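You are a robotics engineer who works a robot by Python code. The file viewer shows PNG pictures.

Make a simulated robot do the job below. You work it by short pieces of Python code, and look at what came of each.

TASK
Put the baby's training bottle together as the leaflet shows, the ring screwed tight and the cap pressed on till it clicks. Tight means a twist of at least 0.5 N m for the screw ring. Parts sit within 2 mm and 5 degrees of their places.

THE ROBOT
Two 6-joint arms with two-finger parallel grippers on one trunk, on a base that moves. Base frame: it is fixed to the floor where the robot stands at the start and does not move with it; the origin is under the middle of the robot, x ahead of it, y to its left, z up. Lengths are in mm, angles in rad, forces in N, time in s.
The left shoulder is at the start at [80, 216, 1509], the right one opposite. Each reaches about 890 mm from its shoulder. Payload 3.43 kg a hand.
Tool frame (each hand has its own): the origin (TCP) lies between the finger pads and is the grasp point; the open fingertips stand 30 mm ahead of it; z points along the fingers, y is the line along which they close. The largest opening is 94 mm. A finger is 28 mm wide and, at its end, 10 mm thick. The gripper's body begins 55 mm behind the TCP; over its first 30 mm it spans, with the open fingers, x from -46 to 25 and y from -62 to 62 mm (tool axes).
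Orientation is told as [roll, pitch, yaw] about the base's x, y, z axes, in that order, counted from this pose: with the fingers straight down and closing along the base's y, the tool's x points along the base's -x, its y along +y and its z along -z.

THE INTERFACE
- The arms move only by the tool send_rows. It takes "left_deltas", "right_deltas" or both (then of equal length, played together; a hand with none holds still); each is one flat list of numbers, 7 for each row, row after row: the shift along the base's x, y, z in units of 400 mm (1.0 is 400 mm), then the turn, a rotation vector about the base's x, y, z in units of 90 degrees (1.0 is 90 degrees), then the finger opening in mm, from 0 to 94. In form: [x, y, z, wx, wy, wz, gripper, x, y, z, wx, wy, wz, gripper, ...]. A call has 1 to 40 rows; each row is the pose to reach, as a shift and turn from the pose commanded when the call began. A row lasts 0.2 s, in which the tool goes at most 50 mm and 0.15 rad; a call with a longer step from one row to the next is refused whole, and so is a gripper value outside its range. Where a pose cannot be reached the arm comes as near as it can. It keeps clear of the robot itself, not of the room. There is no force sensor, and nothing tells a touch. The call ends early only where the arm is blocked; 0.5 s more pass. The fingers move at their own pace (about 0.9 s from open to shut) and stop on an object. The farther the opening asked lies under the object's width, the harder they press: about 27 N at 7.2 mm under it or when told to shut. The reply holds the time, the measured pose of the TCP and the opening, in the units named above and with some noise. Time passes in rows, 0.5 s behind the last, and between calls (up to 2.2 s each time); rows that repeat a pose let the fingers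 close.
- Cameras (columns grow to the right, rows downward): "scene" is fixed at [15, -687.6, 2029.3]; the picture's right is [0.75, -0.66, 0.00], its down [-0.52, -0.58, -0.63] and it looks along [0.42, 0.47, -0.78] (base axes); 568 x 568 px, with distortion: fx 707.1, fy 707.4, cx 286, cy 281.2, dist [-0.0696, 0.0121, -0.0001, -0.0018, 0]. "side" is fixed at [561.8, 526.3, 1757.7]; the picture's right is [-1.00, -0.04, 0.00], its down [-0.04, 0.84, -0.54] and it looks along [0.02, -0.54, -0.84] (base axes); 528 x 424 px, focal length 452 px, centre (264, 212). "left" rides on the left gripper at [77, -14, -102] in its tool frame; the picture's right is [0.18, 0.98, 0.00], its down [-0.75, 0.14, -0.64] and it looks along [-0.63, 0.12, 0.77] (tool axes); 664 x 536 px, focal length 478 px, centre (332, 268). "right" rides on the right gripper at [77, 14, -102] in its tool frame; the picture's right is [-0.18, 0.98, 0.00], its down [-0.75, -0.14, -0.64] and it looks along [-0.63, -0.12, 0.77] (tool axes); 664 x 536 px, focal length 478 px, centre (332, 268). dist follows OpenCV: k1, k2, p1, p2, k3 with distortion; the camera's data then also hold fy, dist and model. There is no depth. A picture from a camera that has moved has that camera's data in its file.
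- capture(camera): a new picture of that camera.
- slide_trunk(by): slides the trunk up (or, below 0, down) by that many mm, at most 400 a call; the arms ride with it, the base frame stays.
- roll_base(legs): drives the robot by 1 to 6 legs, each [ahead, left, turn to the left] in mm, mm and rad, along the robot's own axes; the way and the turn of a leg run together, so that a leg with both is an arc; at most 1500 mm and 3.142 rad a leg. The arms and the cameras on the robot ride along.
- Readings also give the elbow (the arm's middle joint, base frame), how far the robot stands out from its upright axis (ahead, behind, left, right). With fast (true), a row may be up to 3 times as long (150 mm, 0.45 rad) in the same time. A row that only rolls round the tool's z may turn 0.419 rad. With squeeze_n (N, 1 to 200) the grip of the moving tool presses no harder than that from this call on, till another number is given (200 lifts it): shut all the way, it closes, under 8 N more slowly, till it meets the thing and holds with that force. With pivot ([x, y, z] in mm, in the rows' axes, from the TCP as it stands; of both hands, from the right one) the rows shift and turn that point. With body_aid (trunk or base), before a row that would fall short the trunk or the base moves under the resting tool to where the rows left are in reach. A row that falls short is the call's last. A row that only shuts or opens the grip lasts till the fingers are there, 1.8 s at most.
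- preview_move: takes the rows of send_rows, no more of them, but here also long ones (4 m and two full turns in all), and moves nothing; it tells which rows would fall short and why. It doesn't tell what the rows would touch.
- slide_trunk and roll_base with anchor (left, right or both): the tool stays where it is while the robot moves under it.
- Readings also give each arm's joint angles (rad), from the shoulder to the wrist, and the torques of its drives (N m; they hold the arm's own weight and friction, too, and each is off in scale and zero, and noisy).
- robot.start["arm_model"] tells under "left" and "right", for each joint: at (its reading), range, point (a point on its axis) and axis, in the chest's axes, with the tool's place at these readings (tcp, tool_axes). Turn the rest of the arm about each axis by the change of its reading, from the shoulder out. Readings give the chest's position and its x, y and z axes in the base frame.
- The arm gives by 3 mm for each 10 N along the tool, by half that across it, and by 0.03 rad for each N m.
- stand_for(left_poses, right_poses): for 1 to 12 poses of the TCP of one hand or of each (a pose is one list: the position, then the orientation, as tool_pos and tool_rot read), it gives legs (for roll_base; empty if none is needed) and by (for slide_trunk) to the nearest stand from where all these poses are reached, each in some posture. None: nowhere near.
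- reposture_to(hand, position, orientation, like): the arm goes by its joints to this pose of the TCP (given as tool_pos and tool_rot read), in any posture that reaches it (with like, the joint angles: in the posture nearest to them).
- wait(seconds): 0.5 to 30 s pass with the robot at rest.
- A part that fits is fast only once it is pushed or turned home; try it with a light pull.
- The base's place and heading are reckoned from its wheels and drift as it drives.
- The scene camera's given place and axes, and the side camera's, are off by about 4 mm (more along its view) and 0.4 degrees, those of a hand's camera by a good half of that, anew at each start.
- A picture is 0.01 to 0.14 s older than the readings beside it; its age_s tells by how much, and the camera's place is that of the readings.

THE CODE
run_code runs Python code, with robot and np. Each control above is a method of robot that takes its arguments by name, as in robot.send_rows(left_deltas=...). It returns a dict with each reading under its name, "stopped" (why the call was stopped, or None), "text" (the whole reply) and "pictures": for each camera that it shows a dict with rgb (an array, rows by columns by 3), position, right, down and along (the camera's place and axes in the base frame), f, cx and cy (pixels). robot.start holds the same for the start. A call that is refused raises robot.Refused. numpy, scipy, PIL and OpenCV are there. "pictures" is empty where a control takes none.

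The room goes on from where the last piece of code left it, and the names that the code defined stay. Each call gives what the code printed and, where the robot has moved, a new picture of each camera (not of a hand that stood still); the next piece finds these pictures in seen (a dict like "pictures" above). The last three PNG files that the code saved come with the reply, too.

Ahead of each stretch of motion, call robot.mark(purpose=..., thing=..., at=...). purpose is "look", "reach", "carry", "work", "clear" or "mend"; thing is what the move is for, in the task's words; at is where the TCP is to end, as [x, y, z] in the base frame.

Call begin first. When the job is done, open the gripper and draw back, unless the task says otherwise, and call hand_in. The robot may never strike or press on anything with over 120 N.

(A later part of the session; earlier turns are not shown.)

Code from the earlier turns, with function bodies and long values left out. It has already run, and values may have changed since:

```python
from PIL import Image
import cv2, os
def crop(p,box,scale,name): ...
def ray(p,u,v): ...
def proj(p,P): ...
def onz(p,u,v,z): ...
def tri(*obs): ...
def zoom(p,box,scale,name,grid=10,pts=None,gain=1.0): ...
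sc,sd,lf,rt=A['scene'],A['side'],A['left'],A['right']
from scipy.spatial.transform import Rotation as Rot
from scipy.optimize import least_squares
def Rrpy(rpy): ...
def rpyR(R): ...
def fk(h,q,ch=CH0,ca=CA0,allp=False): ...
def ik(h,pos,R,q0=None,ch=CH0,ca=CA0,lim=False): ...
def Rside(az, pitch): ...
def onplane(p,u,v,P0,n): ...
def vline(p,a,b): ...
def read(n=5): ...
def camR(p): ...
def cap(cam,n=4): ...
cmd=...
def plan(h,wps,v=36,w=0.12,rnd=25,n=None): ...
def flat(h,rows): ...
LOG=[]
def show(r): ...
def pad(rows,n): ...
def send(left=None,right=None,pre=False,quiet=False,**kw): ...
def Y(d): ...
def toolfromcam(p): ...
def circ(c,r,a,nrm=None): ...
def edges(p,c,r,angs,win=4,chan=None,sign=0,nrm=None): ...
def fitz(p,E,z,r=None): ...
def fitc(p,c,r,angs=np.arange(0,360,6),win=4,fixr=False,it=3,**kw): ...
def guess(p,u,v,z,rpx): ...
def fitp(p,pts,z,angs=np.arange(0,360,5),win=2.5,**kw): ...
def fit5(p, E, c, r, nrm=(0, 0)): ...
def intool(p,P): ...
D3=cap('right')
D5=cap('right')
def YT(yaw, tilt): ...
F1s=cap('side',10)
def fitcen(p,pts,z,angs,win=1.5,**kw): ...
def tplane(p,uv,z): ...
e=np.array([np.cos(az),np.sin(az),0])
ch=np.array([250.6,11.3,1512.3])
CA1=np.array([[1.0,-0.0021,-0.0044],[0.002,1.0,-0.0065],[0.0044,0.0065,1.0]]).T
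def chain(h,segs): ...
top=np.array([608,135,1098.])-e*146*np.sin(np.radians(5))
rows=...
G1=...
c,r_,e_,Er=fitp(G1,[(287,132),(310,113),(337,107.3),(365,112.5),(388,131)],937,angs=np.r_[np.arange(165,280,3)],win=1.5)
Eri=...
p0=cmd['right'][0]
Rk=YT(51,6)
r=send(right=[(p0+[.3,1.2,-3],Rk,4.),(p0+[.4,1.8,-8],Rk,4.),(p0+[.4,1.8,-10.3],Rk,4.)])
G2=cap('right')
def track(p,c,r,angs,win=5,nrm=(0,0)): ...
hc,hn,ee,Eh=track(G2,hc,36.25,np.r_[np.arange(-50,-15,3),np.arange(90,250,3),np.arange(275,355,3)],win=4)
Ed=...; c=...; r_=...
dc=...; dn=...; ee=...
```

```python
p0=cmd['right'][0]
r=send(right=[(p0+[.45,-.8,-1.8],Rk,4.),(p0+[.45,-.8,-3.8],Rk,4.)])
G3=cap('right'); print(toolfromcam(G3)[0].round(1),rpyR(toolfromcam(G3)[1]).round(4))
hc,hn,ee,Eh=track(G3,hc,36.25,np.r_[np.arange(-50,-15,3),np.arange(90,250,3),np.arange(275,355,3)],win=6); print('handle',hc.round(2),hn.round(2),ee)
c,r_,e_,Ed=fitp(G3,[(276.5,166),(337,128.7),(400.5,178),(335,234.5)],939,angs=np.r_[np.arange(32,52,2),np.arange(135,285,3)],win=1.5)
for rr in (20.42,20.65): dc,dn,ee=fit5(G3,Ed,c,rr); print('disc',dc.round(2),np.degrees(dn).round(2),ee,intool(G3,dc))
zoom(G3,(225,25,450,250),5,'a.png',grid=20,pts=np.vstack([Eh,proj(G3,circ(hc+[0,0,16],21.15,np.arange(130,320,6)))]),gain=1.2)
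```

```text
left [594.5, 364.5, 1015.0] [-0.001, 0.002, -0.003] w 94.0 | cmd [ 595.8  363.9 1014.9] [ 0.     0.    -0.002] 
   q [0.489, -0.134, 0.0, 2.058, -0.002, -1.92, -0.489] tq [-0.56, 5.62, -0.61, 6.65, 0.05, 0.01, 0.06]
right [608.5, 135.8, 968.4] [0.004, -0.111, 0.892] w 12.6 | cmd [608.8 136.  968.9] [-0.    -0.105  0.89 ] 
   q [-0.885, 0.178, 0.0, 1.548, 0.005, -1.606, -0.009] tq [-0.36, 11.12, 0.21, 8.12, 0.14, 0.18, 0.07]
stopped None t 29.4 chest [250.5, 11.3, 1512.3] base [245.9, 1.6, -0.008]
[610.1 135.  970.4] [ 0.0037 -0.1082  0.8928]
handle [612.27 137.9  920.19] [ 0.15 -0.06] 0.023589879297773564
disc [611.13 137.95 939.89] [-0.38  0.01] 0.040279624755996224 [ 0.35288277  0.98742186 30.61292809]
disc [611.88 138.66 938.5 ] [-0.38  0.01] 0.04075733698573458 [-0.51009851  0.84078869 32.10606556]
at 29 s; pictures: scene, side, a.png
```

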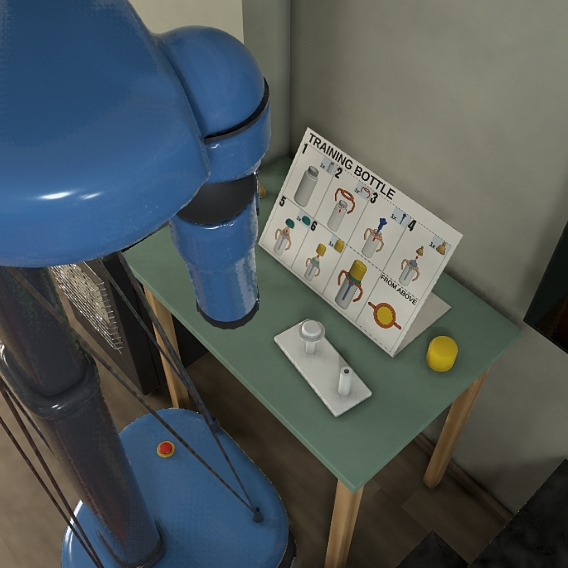

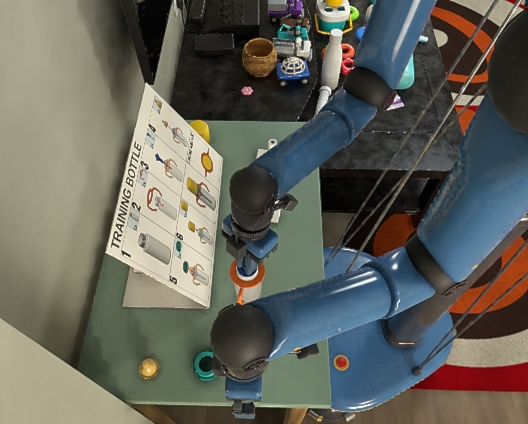

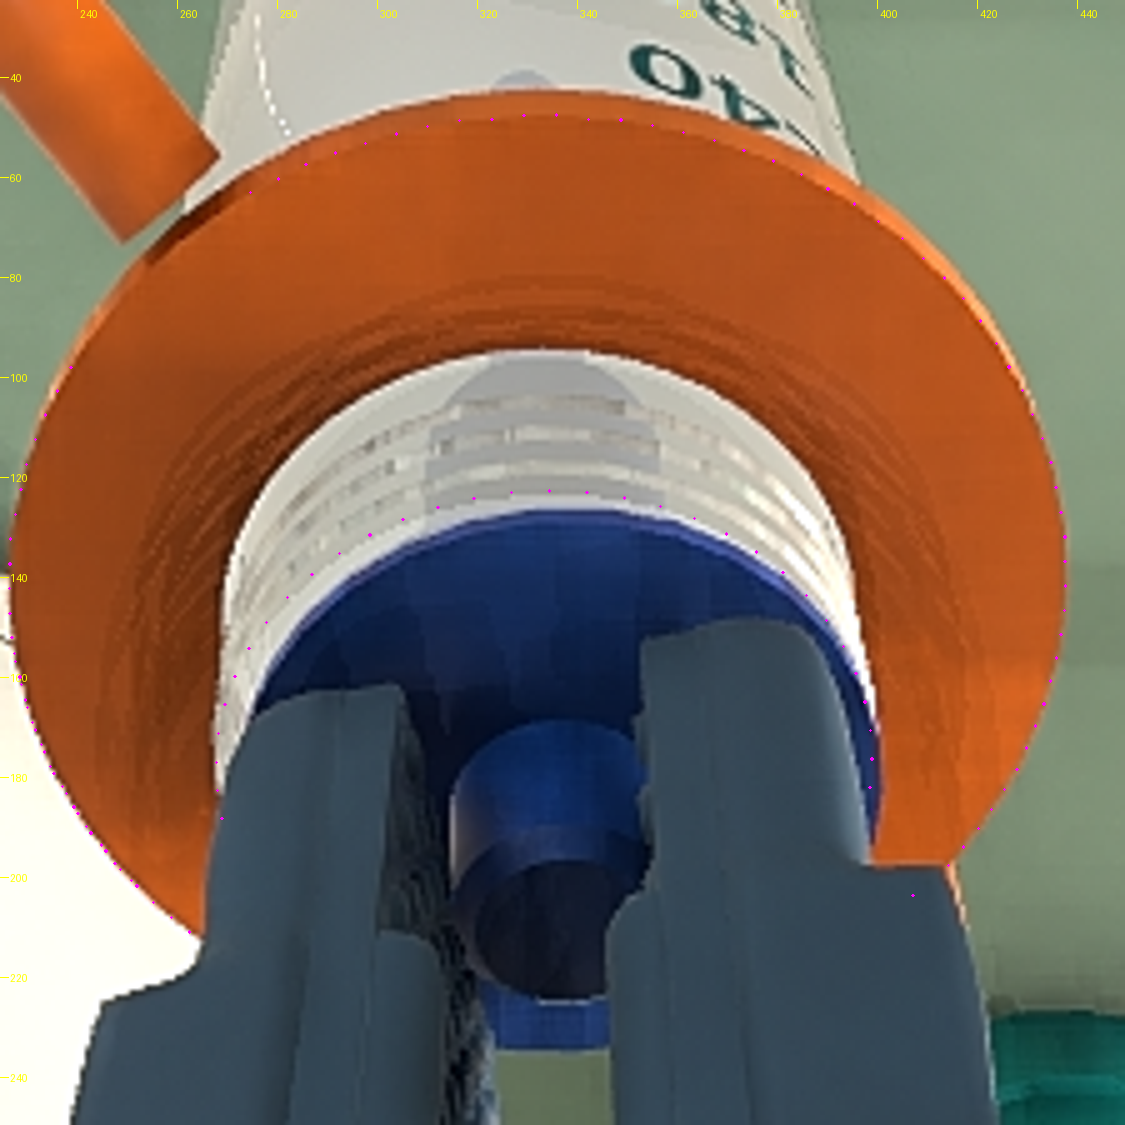

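```python
p0=cmd['right'][0]
robot.mark(purpose='clear',thing='straw',at=[609,136,972])
r=send(right=[(p0,Rk,30.),(p0+[0,0,3],Rk,60.)])
G4=cap('right'); print(toolfromcam(G4)[0].round(1),rpyR(toolfromcam(G4)[1]).round(4))
hc,hn,ee,Eh=track(G4,hc,36.25,np.r_[np.arange(-50,-15,3),np.arange(90,250,3),np.arange(275,355,3)],win=7); print('handle',hc.round(2),hn.round(2),ee)
for rr in (20.42,20.65):
    dc,dn,ee,Ed=track(G4,hc+[0,0,18.5],rr,np.arange(0,360,4),win=4); print('disc',dc.round(2),dn.round(2),ee,(dc-hc).round(2))
zoom(G4,(215,25,450,250),5,'a.png',grid=20,pts=np.vstack([Eh,Ed]),gain=1.2)
```

```text
left [594.5, 364.5, 1015.0] [-0.001, 0.002, -0.003] w 94.0 | cmd [ 595.8  363.9 1014.9] [ 0.     0.    -0.002] 
   q [0.489, -0.134, 0.0, 2.058, -0.002, -1.92, -0.489] tq [-0.49, 5.96, -0.62, 6.99, 0.07, -0.05, 0.01]
right [611.0, 136.3, 968.3] [0.004, -0.108, 0.891] w 59.6 | cmd [608.8 136.  971.9] [-0.    -0.105  0.89 ] 
   q [-0.885, 0.182, 0.0, 1.546, 0.007, -1.613, -0.009] tq [-0.47, 11.55, 0.36, 8.13, 0.11, -0.04, 0.06]
stopped None t 30.6 chest [250.6, 11.4, 1512.3] base [245.9, 1.6, -0.008]
[610.6 134.8 969. ] [ 0.0032 -0.1056  0.8929]
handle [612.45 137.42 918.03] [ 0.07 -0.08] 0.023506687362921497
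disc [611.32 137.61 937.38] [ 1.22 -1.39] 0.0751031920632741 [-1.13  0.19 19.35]
disc [612.06 138.31 935.98] [ 1.22 -1.38] 0.0770386972865218 [-0.38  0.89 17.94]
at 31 s; pictures: scene, right, side, a.png
```

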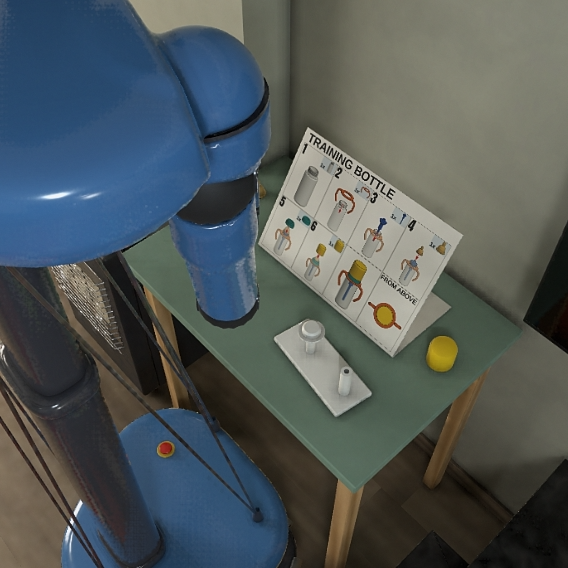

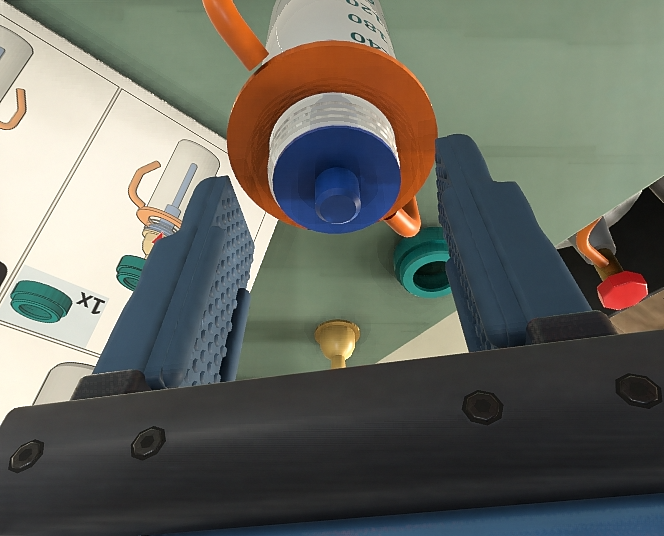

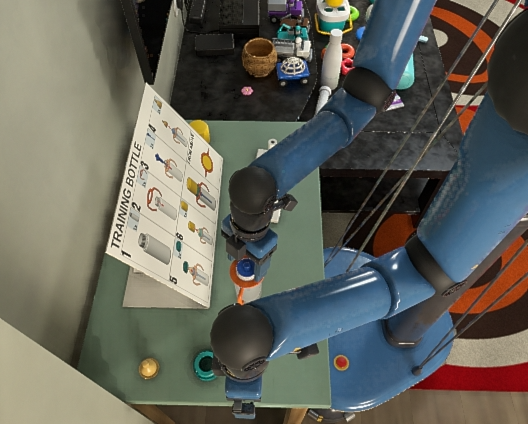

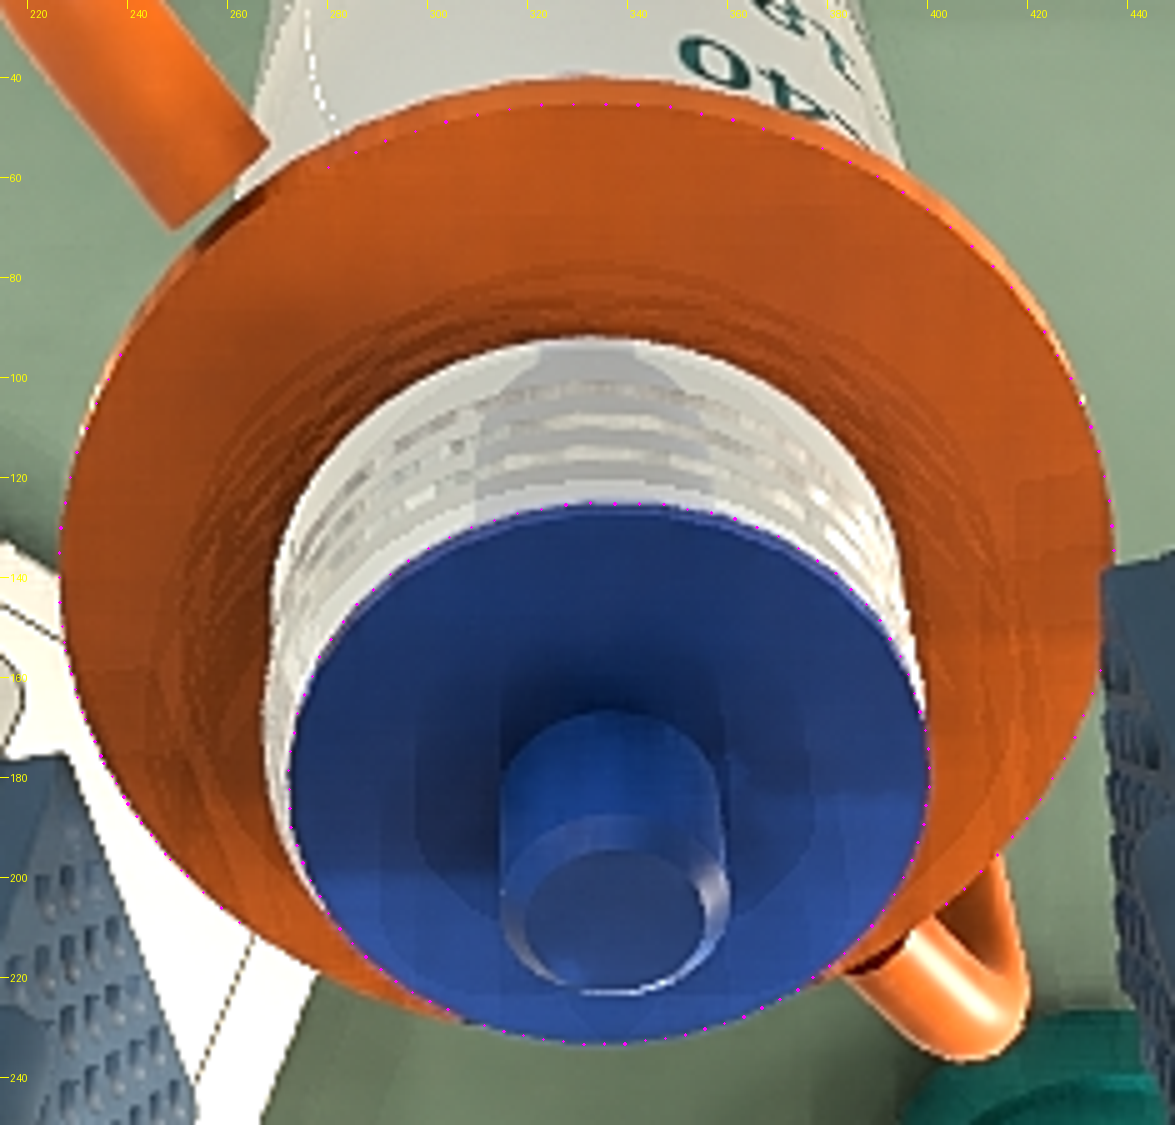

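```python
L1=cap('left',10); print(toolfromcam(L1)[0].round(1),rpyR(toolfromcam(L1)[1]).round(4))
im=Image.new('RGB',(1200,1100))
im.paste(zoom(L1,(140,110,200,220),10,'t.png',grid=5),(0,0)); im.paste(zoom(L1,(445,165,505,275),10,'t.png',grid=5),(600,0)); os.remove('t.png'); im.save('a.png')
zoom(L1,(170,105,280,325),5.5,'b.png',grid=10)
zoom(G4,(300,305,375,380),13,'c.png',grid=5)
```

```text
[ 593.3  362.3 1014.2] [-0.0028  0.0028 -0.0039]
at 31 s; pictures: a.png, b.png, c.png
```

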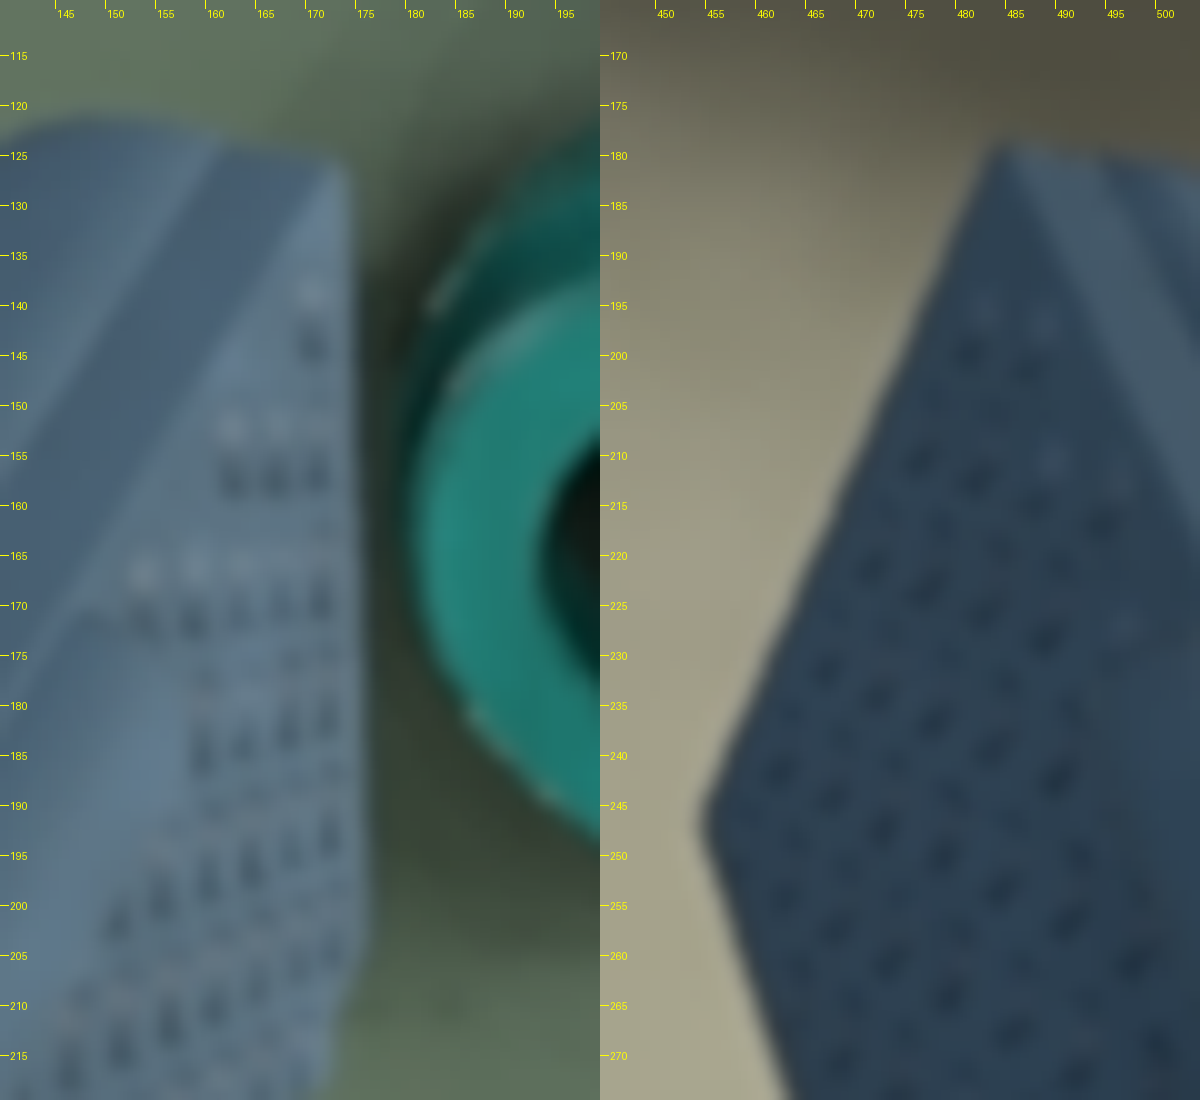

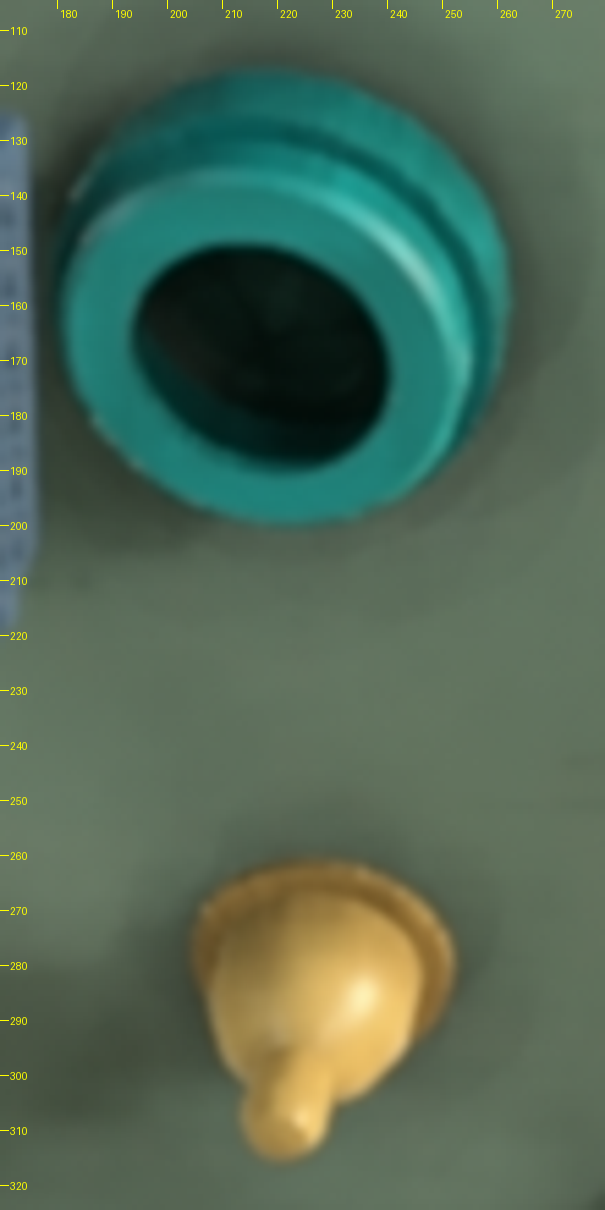

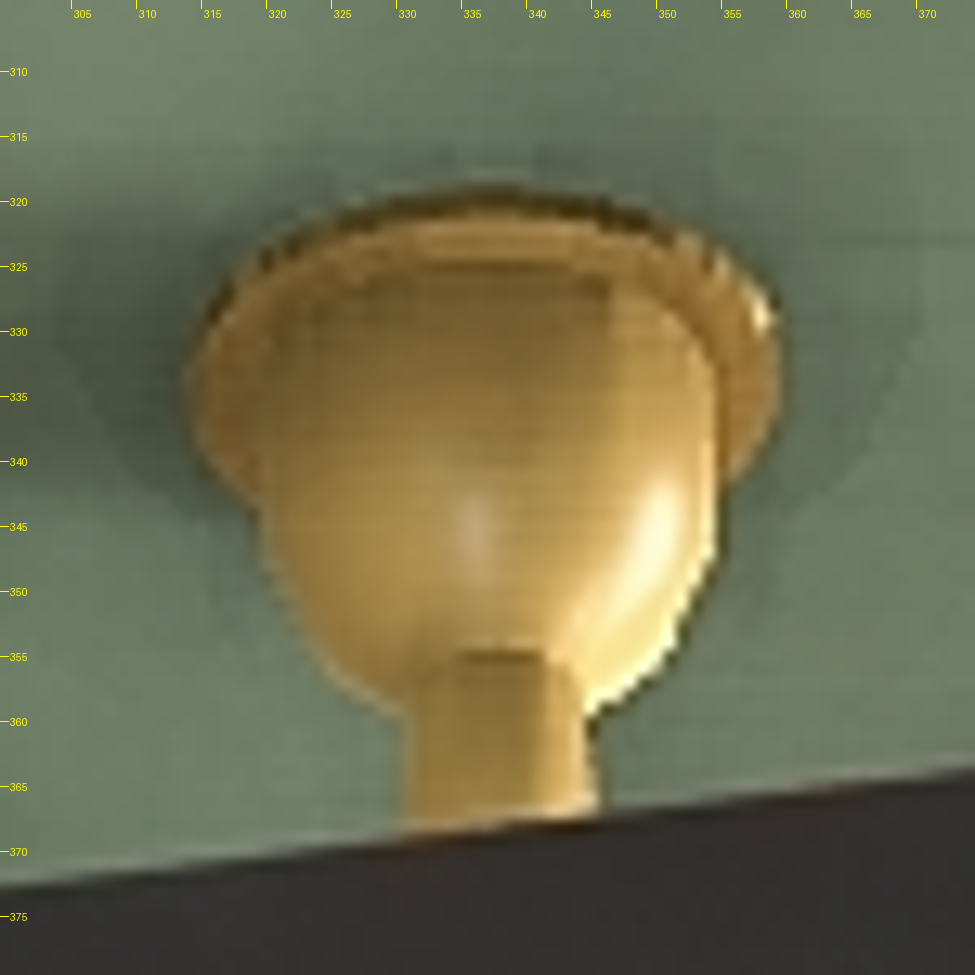

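```python
for z in [28,30,32,34]:
    q=[tplane(L1,uv,z) for uv in [(173.8,125.5),(176.5,204),(484,178.6),(454.2,247)]]
    print(z,[x[:2].round(2).tolist() for x in q],'span',round(q[2][1]-q[0][1],2),'centre',np.mean(q,0).round(2))
# teat flange top edge
_,_,_,Et1=fitp(L1,[(204.3,278),(252,280),(228,261.7),(246,292)],808,angs=np.arange(50,280,6),win=1.5)
_,_,_,Et2=fitp(G4,[(313.7,335),(359.7,333),(337,321.3),(355,341.5),(319,343)],808,angs=np.arange(90,350,6),win=1.2)
for z in [803,805,807,809]: print(z,*[ (np.round(fitz(p,E,z)[0][:2],2).tolist(),round(float(fitz(p,E,z)[1]),2)) for p,E in [(L1,Et1),(G4,Et2)]])
print('tip ball',tri((L1,221.3,307.5),(lf,244.5,312.3),(sd,144.8,364)), onplane(L1,221.3,307.5,[804.5,0,0],[1,0,0]))
_,_,_,Es1=fitp(L1,[(193.5,166),(240.5,172),(214,148.5),(222,190.5)],828,win=2)
_,_,_,Es2=fitp(D5,[(307,352),(354,352),(331,338.5),(331,367)],828,win=2.5)
_,_,_,Es3=fitp(D3,[(311,328),(356,328),(333,314),(333,343)],828,win=2.5)
for z in [825,827,829,831]: print(z,*[ (np.round(fitz(p,E,z)[0][:2],2).tolist(),round(float(fitz(p,E,z)[1]),2)) for p,E in [(L1,Es1),(D5,Es2),(D3,Es3)]])
zoom(D3,(285,285,385,360),11,'a.png',grid=5,pts=Es3)
zoom(G1,(410,205,485,295),11,'b.png',grid=5)
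zoom(G2,(100,210,200,310),10,'c.png',grid=5)
```

```text
28 [[13.47, -47.81], [-13.13, -47.62], [13.64, 45.4], [-13.24, 45.56]] span 93.21 centre [ 0.18 -1.12 28.  ]
30 [[12.49, -48.33], [-14.52, -48.13], [12.66, 46.31], [-14.63, 46.47]] span 94.64 centre [-1.   -0.92 30.  ]
32 [[11.51, -48.85], [-15.91, -48.65], [11.69, 47.22], [-16.02, 47.39]] span 96.08 centre [-2.18 -0.72 32.  ]
34 [[10.54, -49.37], [-17.29, -49.17], [10.71, 48.14], [-17.41, 48.31]] span 97.51 centre [-3.36 -0.52 34.  ]
803 ([802.3, 309.05], 20.5) ([808.82, 314.64], 20.58)
805 ([800.48, 309.31], 20.37) ([806.78, 312.79], 20.42)
807 ([798.65, 309.56], 20.24) ([804.75, 310.95], 20.27)
809 ([796.83, 309.81], 20.11) ([802.72, 309.1], 20.11)
tip ball (array([809.4, 307.8, 834.2]), [2.0, 1.7, 1.4]) [804.5        308.73662538 836.20629574]
825 ([684.76, 299.78], 15.69) ([685.91, 303.46], 16.52) ([687.32, 306.9], 16.64)
827 ([683.61, 300.12], 15.58) ([684.95, 301.26], 16.37) ([686.46, 304.88], 16.5)
829 ([682.46, 300.46], 15.48) ([684.0, 299.05], 16.22) ([685.61, 302.86], 16.36)
831 ([681.3, 300.79], 15.37) ([683.05, 296.84], 16.07) ([684.76, 300.84], 16.23)
at 31 s; pictures: a.png, b.png, c.png
```

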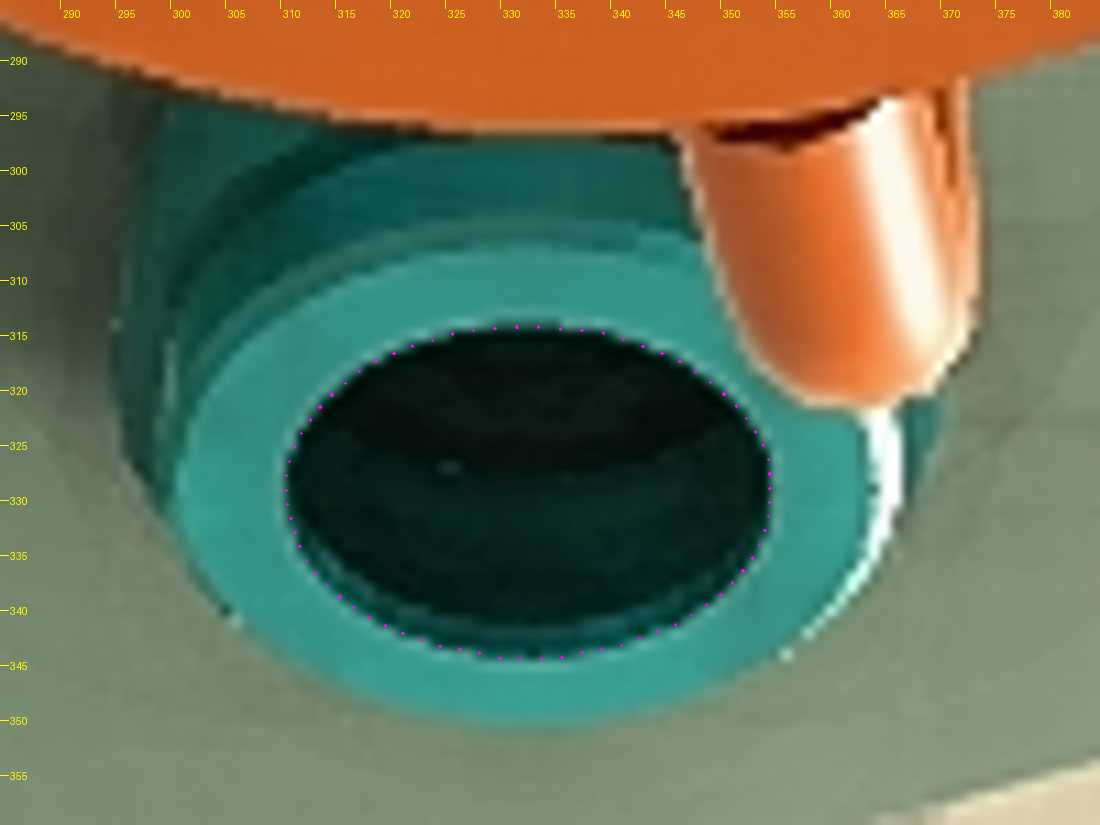

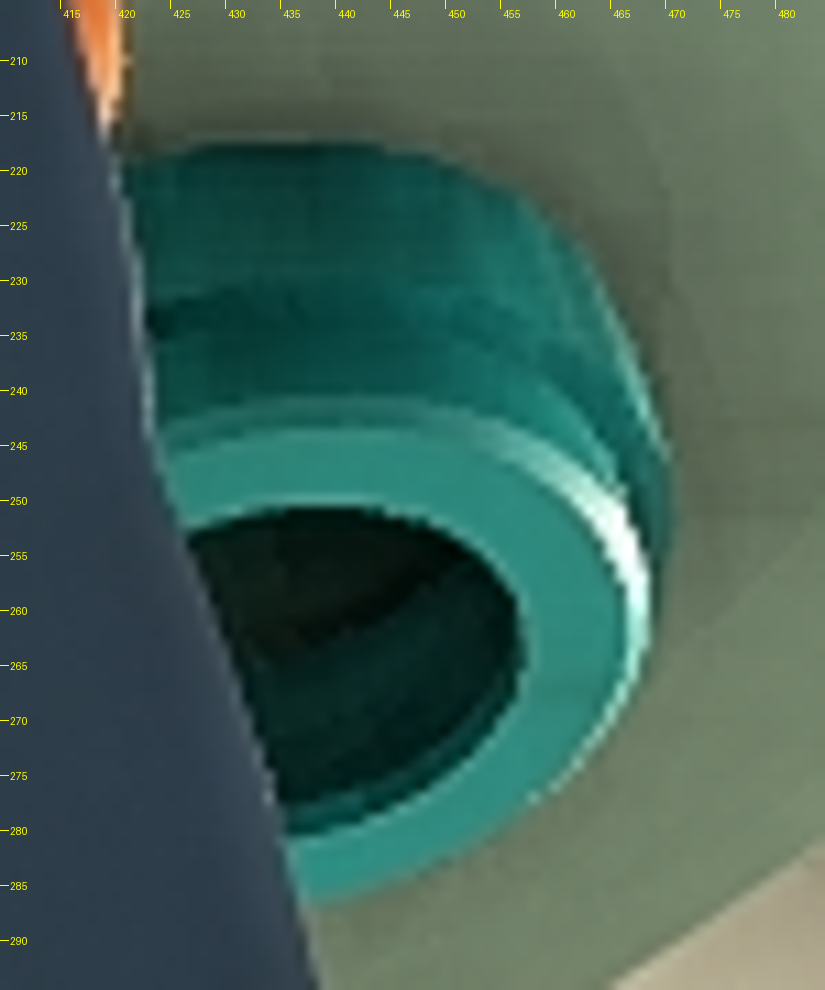

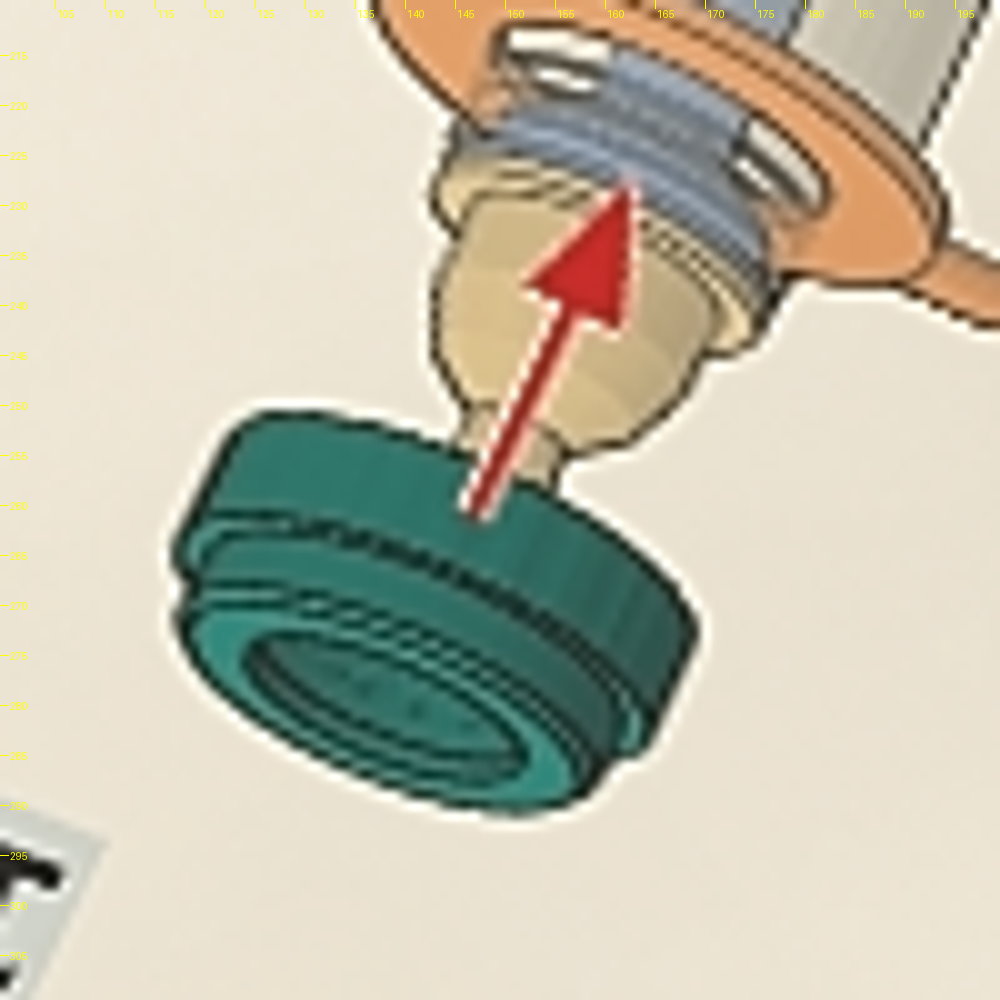

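```python
BX=np.array([612.,136.3])
print('nipple base',onplane(G4,337.3,354.5,np.array([803.2,309.5,0])-5.8*np.array([.73,.68,0]),[.73,.68,0]))
def qnow(h): return np.array(LOG[-1][0][h+'_joint angles'])
qR=qnow('right'); offR=np.array(LOG[-1][0]['right_tool_pos'])-fk('right',qR,ch,CA1)[0]; print(offR)
al=np.radians(60); ea=np.array([np.cos(al),np.sin(al),0]); RH=Rside(al,np.radians(12))
PH=np.r_[BX,848]-17*ea; PP=PH-55*ea+[0,0,14]
for P in (PH,PP,PH-90*ea+[0,0,50]):
  for q0 in [[-.7,.1,0,.6,2.5,-.7,.4],[-.7,.1,0,.6,-.6,.7,-2.7],[-.7,.1,0,.6,-2.8,-.7,0]]:
    q,e_,m=ik('right',P-offR,RH,q0,ch,CA1); print(P.round(),q.round(2),round(e_,1),round(m,2))
```

```text
nipple base [798.89788295 305.62912565 833.12678075]
[ 7.78650335  9.51283369 -1.47049686]
[604. 122. 848.] [-0.73  0.01  0.    0.76  2.62 -0.65  0.36] 0.0 0.24
[604. 122. 848.] [-0.73  0.01  0.    0.75 -0.52  0.65 -2.78] 0.0 0.22
[604. 122. 848.] [-0.73  0.01  0.    0.76 -3.67 -0.65  0.36] 0.0 -0.8
[576.  74. 862.] [-0.64 -0.18  0.    1.02  2.42 -0.63  0.53] 0.0 0.44
[576.  74. 862.] [-0.64 -0.18  0.    1.02 -0.72  0.63 -2.62] 0.0 0.39
[576.  74. 862.] [-0.64 -0.18  0.    1.02 -3.86 -0.63  0.53] 0.0 -1.0
[558.  44. 898.] [-0.55 -0.35  0.    1.3   2.17 -0.6   0.76] 0.0 0.69
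[558.  44. 898.] [-0.55 -0.35  0.    1.3  -0.97  0.6  -2.38] 0.0 0.62
[558.  44. 898.] [-0.55 -0.35  0.    1.3  -4.11 -0.6   0.76] 0.0 -1.25
at 31 s; pictures: none, as the robot has not moved
```

```python
def boxpts(x,y,z,s=8):
    g=[np.linspace(a,b,max(2,int((b-a)/s)+1)) for a,b in (x,y,z)]
    return np.array(np.meshgrid(*g)).reshape(3,-1).T
def handpts(h,w):
    s=1 if h=='right' else -1; P=[]
    for sg in (1,-1):
        f=boxpts((-14,14),(w/2,w/2+10),(0,30),5); f2=boxpts((-14,14),(w/2,w/2+17),(-55,10),6)
        P+= [f*[1,sg,1],f2*[1,sg,1]]
    P+=[boxpts((-25,25),(-62,62),(-100,-55)),boxpts((-46,-25),(-25,25),(-105,-55)),boxpts((55,102),(14*s-25,14*s+25),(-130,-80))]
    a=np.linspace(0,2*np.pi,16,endpoint=False)
    P+=[np.array([[45*np.cos(t),45*np.sin(t),z] for t in a for z in range(-250,-99,15)])]
    return np.vstack(P)
def dcyl(P,c,r,z0,z1):
    a=np.maximum(np.linalg.norm(P[:,:2]-c,axis=1)-r,0); b=np.maximum(np.maximum(P[:,2]-z1,z0-P[:,2]),0); return np.hypot(a,b).min()
def dbox(P,lo,hi): return np.linalg.norm(np.maximum(np.maximum(np.array(lo)-P,P-np.array(hi)),0),axis=1).min()
hp=np.array([(36,912),(44,912),(52,910),(57,904),(58,895),(58,885),(58,875),(53,868),(47,861),(41,854)],float)
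HAZ=78
def handles(): 
    e=np.array([np.cos(np.radians(HAZ)),np.sin(np.radians(HAZ))]); return np.array([np.r_[BX+s*r*e,z] for r,z in hp for s in(1,-1)])
from scipy.spatial.distance import cdist
def clear(h,pos,R,w,top=946):
    P=handpts(h,w)@R.T+pos
    ln=np.array([-257,0,151.])/298.1; Q=P-[698,0,806]; t=np.clip(Q@np.array([151,0,257.])/298.1,0,300)
    dl=np.sqrt((Q@ln)**2+(Q@np.array([151,0,257.])/298.1-t)**2+np.maximum(np.maximum(P[:,1]-182,-246-P[:,1]),0)**2).min()
    d=dict(table=dbox(P,(435,-390,700),(950,365,803.5)),bottle=dcyl(P,BX,28.5,803,914),collar=dcyl(P,BX,36.3,913,917),top=dcyl(P,BX,22,914,top),handle=cdist(P,handles()).min()-4,
      post=dcyl(P,[586,-121],27,810,900),tube=dcyl(P,[571,-235],11,810,888),rack=dbox(P,(527,-278,803),(641,-53,815)),leaf=dl,pillar=dbox(P,(834,380,0),(1200,900,2000)))
    return {k:int(round(v)) for k,v in d.items()}
def swing(h,qa,qb,pts,n,off,gs,wfun=lambda s:s):
    from scipy.interpolate import CubicSpline
    cs=CubicSpline(np.linspace(0,1,len(pts)),np.array(pts,float),bc_type='natural')
    t=np.arange(1,n+1)/n; a=2./n
    u=np.where(t<a,t*t/(2*a),np.where(t>1-a,1-a-(1-t)**2/(2*a),t-a/2))/(1-a)
    q=qa.copy(); rows=[];Q=[]
    for s in u:
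        q[4:]=qa[4:]+(qb[4:]-qa[4:])*wfun(s); P=cs(s)
        def f(x):
            qq=q.copy(); qq[[0,1,3]]=x; return fk(h,qq,ch,CA1)[0]+off-P
        q[[0,1,3]]=least_squares(f,q[[0,1,3]]).x
        U,_,V=np.linalg.svd(fk(h,q,ch,CA1)[1]); rows.append((P,U@V,float(np.interp(s,np.linspace(0,1,len(gs)),gs)))); Q.append(q.copy())
    return rows,Q
qa=ik('right',cmd['right'][0]-offR,cmd['right'][1],qR,ch,CA1)[0]; qb=ik('right',PP-offR,RH,[-.64,-.18,0,1.02,2.42,-.63,.53],ch,CA1)[0]
rowsR,Q=swing('right',qa,qb,[cmd['right'][0],[572,92,985],[540,40,955],[545,25,900],PP],28,offR,[60,80,94,94],wfun=lambda s:np.interp(s,[0,.06,.9,1],[0,.02,.97,1]))
prev=cmd['right']
for (P,R,g),q in zip(rowsR,Q):
    c=clear('right',P,R,g); k=sorted(c,key=c.get)[:3]
    print(P.round(),'step',round(np.linalg.norm(P-prev[0])),round(Rot.from_matrix(R@prev[1].T).magnitude(),3),q.round(2),[(x,c[x]) for x in k]); prev=(P,R)
print(clear('right',PH,RH,94),clear('right',PH,RH,57))
```

```text
[607. 134. 973.] step 2 0.012 [-0.89  0.18  0.    1.57  0.01 -1.63  0.  ] [('top', 6), ('collar', 24), ('bottle', 27)]
[603. 130. 975.] step 7 0.036 [-0.88  0.14  0.    1.62  0.03 -1.63  0.01] [('top', 6), ('collar', 26), ('bottle', 29)]
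[598. 123. 979.] step 9 0.084 [-0.85  0.1   0.    1.68  0.09 -1.6   0.02] [('top', 6), ('collar', 27), ('handle', 29)]
[592. 117. 981.] step 9 0.131 [-0.8   0.04  0.    1.73  0.2  -1.55  0.04] [('top', 6), ('collar', 27), ('handle', 27)]
[587. 110. 984.] step 9 0.131 [-0.74 -0.    0.    1.77  0.3  -1.51  0.07] [('top', 9), ('handle', 25), ('collar', 27)]
[581. 103. 985.] step 9 0.133 [-0.69 -0.05  0.    1.8   0.41 -1.47  0.09] [('top', 15), ('handle', 24), ('collar', 27)]
[575.  96. 985.] step 9 0.136 [-0.64 -0.1   0.    1.82  0.52 -1.42  0.11] [('top', 23), ('handle', 23), ('collar', 27)]
[569.  88. 984.] step 10 0.141 [-0.58 -0.14  0.    1.82  0.62 -1.38  0.13] [('handle', 22), ('collar', 29), ('top', 32)]
[563.  80. 982.] step 10 0.147 [-0.53 -0.18  0.    1.82  0.73 -1.33  0.16] [('handle', 23), ('collar', 34), ('bottle', 42)]
[557.  71. 979.] step 11 0.154 [-0.47 -0.23  0.    1.8   0.83 -1.29  0.18] [('handle', 30), ('collar', 41), ('bottle', 50)]
[552.  63. 974.] step 11 0.159 [-0.42 -0.27  0.    1.78  0.94 -1.25  0.2 ] [('handle', 39), ('collar', 51), ('top', 54)]
[547.  55. 969.] step 11 0.164 [-0.38 -0.3   0.    1.74  1.04 -1.2   0.23] [('handle', 48), ('top', 55), ('collar', 61)]
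[543.  47. 962.] step 11 0.166 [-0.34 -0.33  0.    1.7   1.15 -1.16  0.25] [('top', 55), ('handle', 57), ('post', 59)]
[540.  40. 955.] step 11 0.165 [-0.3  -0.36  0.    1.66  1.25 -1.12  0.27] [('post', 55), ('top', 56), ('handle', 65)]
[538.  34. 947.] step 10 0.162 [-0.28 -0.38  0.    1.61  1.36 -1.07  0.3 ] [('post', 48), ('top', 59), ('handle', 60)]
[537.  29. 938.] step 10 0.156 [-0.27 -0.39  0.    1.55  1.46 -1.03  0.32] [('post', 41), ('handle', 54), ('top', 62)]
[538.  25. 930.] step 10 0.148 [-0.27 -0.39  0.    1.49  1.57 -0.98  0.34] [('post', 38), ('handle', 50), ('collar', 62)]
[539.  23. 921.] step 9 0.139 [-0.28 -0.39  0.    1.43  1.67 -0.94  0.36] [('post', 31), ('handle', 46), ('collar', 63)]
[541.  23. 912.] step 9 0.13 [-0.31 -0.38  0.    1.38  1.78 -0.9   0.39] [('post', 24), ('handle', 44), ('table', 59)]
[543.  24. 904.] step 9 0.121 [-0.34 -0.37  0.    1.32  1.88 -0.85  0.41] [('post', 26), ('handle', 42), ('rack', 52)]
[547.  27. 896.] step 9 0.113 [-0.39 -0.35  0.    1.27  1.99 -0.81  0.43] [('post', 18), ('handle', 38), ('rack', 48)]
[551.  32. 889.] step 9 0.108 [-0.44 -0.33  0.    1.23  2.09 -0.76  0.46] [('post', 13), ('handle', 34), ('rack', 44)]
[555.  38. 883.] step 10 0.104 [-0.5  -0.31  0.    1.19  2.2  -0.72  0.48] [('post', 18), ('handle', 30), ('table', 40)]
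[560.  46. 878.] step 11 0.103 [-0.56 -0.28  0.    1.15  2.31 -0.68  0.5 ] [('post', 24), ('handle', 28), ('table', 36)]
[565.  55. 872.] step 11 0.057 [-0.59 -0.25  0.    1.11  2.36 -0.65  0.51] [('handle', 25), ('post', 32), ('rack', 32)]
[571.  64. 867.] step 12 0.029 [-0.62 -0.22  0.    1.07  2.39 -0.64  0.52] [('handle', 25), ('table', 29), ('rack', 29)]
[575.  72. 863.] step 9 0.022 [-0.64 -0.19  0.    1.03  2.41 -0.63  0.53] [('handle', 25), ('table', 26), ('rack', 29)]
[576.  74. 862.] step 3 0.007 [-0.64 -0.18  0.    1.02  2.42 -0.63  0.53] [('table', 25), ('handle', 25), ('rack', 29)]
{'table': 11, 'bottle': 19, 'collar': 41, 'top': 53, 'handle': 7, 'post': 34, 'tube': 122, 'rack': 30, 'leaf': 39, 'pillar': 307} {'table': 11, 'bottle': 0, 'collar': 41, 'top': 52, 'handle': 7, 'post': 34, 'tube': 122, 'rack': 30, 'leaf': 53, 'pillar': 308}
at 31 s; pictures: none, as the robot has not moved
```

```python
rowsR,Q=swing('right',qa,qb,[cmd['right'][0],[575,100,995],[545,58,970],[550,50,912],PP],32,offR,[60,85,94,94],wfun=lambda s:np.interp(s,[0,.06,.9,1],[0,.02,.97,1]))
prev=cmd['right']; mins={}; mx=0
for (P,R,g),q in zip(rowsR,Q):
    c=clear('right',P,R,g)
    for k in c: mins[k]=min(mins.get(k,999),c[k])
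    mx=max(mx,Rot.from_matrix(R@prev[1].T).magnitude()); prev=(P,R)
print(mins,mx,[clear('right',*x)['top'] for x in rowsR[:8]])
rowsR[-1]=(PP,RH,94.)
RT=YT(10,6); PT=np.array([801.5,310,863.])-RT[:,2]*30*[1,1,0]
rowsL=plan('left',[(PT+[-12,0,65],RT,50),(PT,RT,50)],v=30,rnd=25,n=16)
print(PT,[min(clear('left',*x).items(),key=lambda t:t[1]) for x in rowsL])
r=send(rowsL,rowsR,pre=True)
```

```text
{'table': 25, 'bottle': 28, 'collar': 24, 'top': 6, 'handle': 14, 'post': 31, 'tube': 81, 'rack': 29, 'leaf': 69, 'pillar': 293} 0.13747666630366004 [6, 6, 7, 8, 9, 11, 13, 17]
[798.41178677 309.45546469 863.        ] [('handle', 134), ('handle', 128), ('handle', 121), ('handle', 116), ('handle', 114), ('pillar', 108), ('pillar', 93), ('pillar', 78), ('pillar', 64), ('pillar', 52), ('pillar', 44), ('pillar', 41), ('pillar', 36), ('pillar', 33), ('pillar', 29), ('table', 28)]
32 rows: every row is in reach
at 31 s; pictures: scene, side
```

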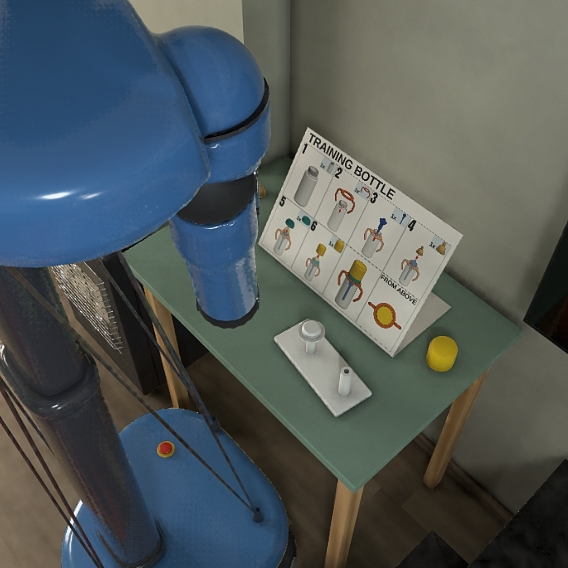

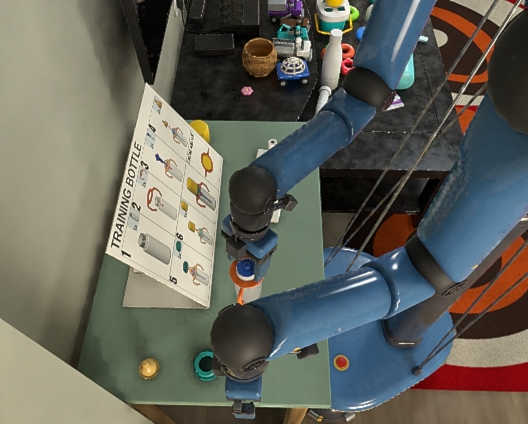

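```python
rowsL=plan('left',[(PT+[-12,0,65],RT,50),(PT,RT,50)],v=30,rnd=25,n=22)
robot.mark(purpose='reach',thing='teat (left hand) and bottle (right hand)',at=[798,309,863])
r=send(rowsL,rowsR)
H1=cap('right'); T1=cap('left',8)
for p in (H1,T1): print(toolfromcam(p)[0].round(1),rpyR(toolfromcam(p)[1]).round(4))
zoom(T1,(230,40,430,260),5,'a.png',grid=10)
```

```text
left [796.7, 308.7, 862.9] [0.002, -0.104, 0.173] w 49.9 | cmd [798.4 309.5 863. ] [ 0.    -0.105  0.175] 
   q [0.185, 0.337, 0.0, 0.995, -0.007, -1.223, -0.007] tq [-0.3, 14.93, -0.68, 6.17, 0.13, 0.13, 0.01]
right [576.4, 74.8, 862.5] [0.001, 1.355, -2.09] w 94.0 | cmd [576.   73.9 862. ] [ 0.     1.361 -2.094] 
   q [-0.634, -0.166, 0.0, 0.988, 2.421, -0.649, 0.517] tq [-1.0, 4.07, 0.44, 6.74, 0.46, -0.98, 0.02]
stopped None t 37.9 chest [250.8, 11.3, 1512.3] base [245.9, 1.6, -0.008]
[577.3  72.1 862.1] [-0.0063  1.3546 -2.0983]
[796.6 309.5 864.7] [ 0.0023 -0.1013  0.1739]
at 38 s; pictures: scene, right, left, side, a.png
```

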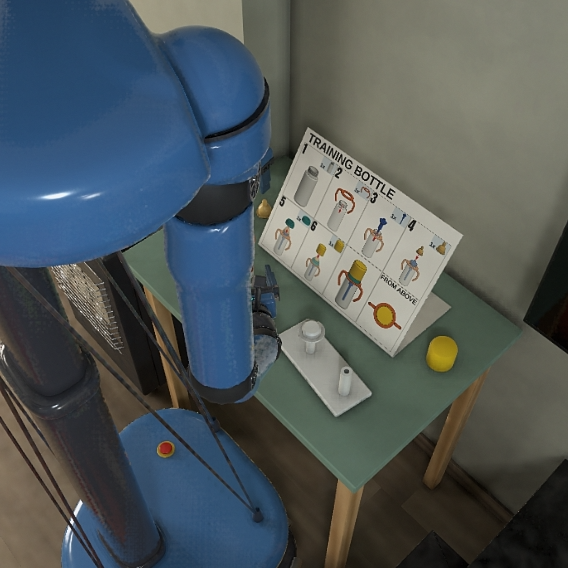

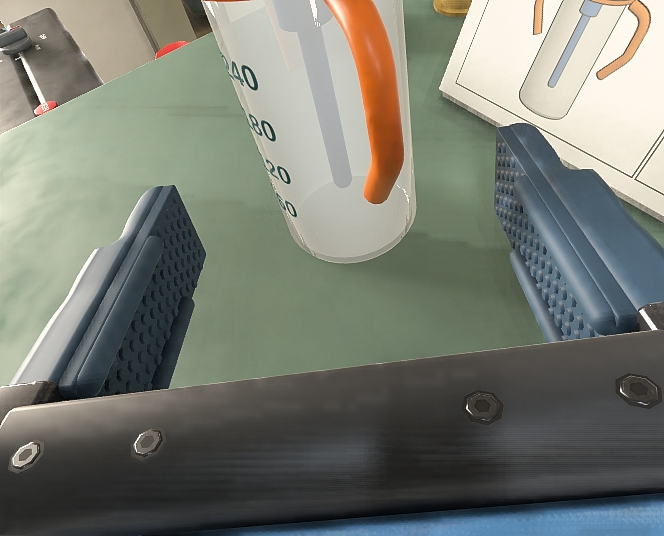

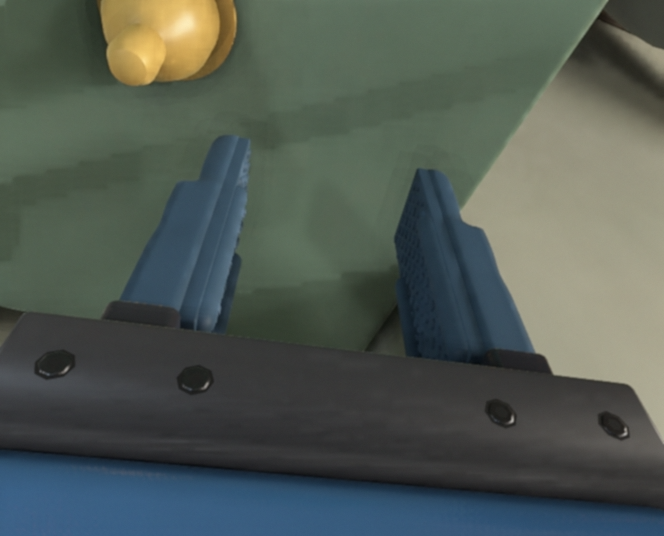

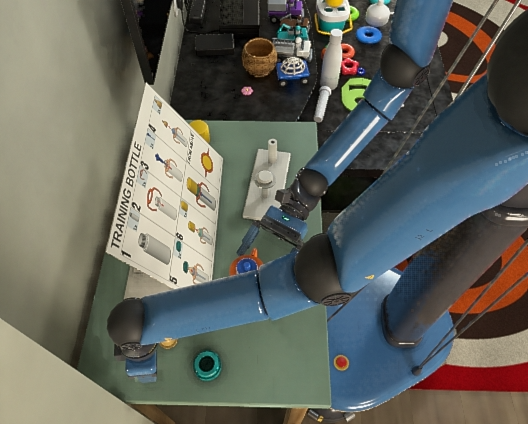

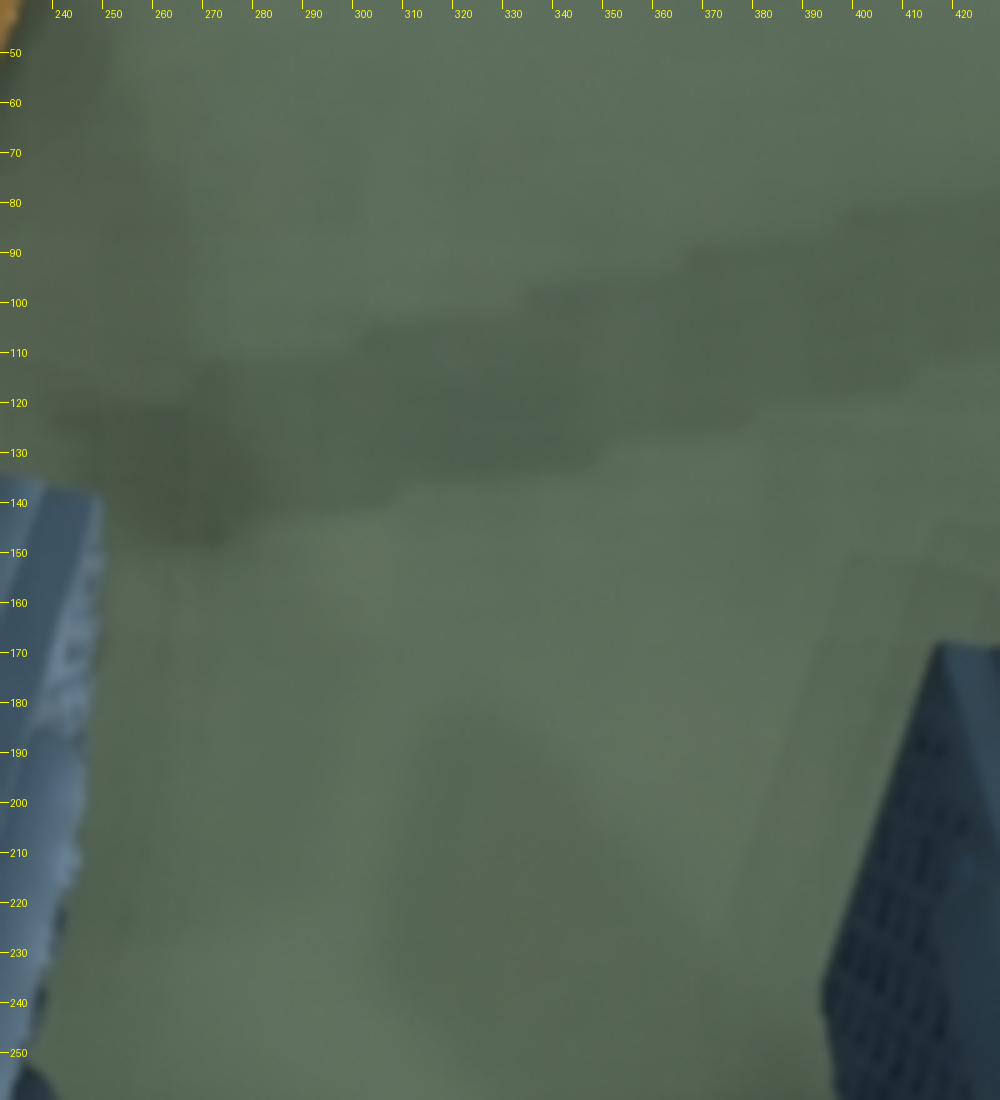

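```python
Hs=cap('side',8); Hc=cap('scene',8)
zoom(T1,(80,0,260,110),6,'a.png',grid=10)
im=Image.new('RGB',(1400,1000))
im.paste(zoom(Hs,(100,240,290,400),3.6,'t.png',grid=20),(0,0)); im.paste(zoom(F1s,(100,240,290,400),3.6,'t.png',grid=20),(700,0))
im.paste(zoom(Hc,(235,170,305,240),6,'t.png',grid=10),(0,580)); im.paste(zoom(sc,(235,170,305,240),6,'t.png',grid=10),(700,580)); os.remove('t.png'); im.save('b.png')
zoom(H1,(190,0,490,280),4,'c.png',grid=20)
```

```text
at 38 s; pictures: a.png, b.png, c.png
```

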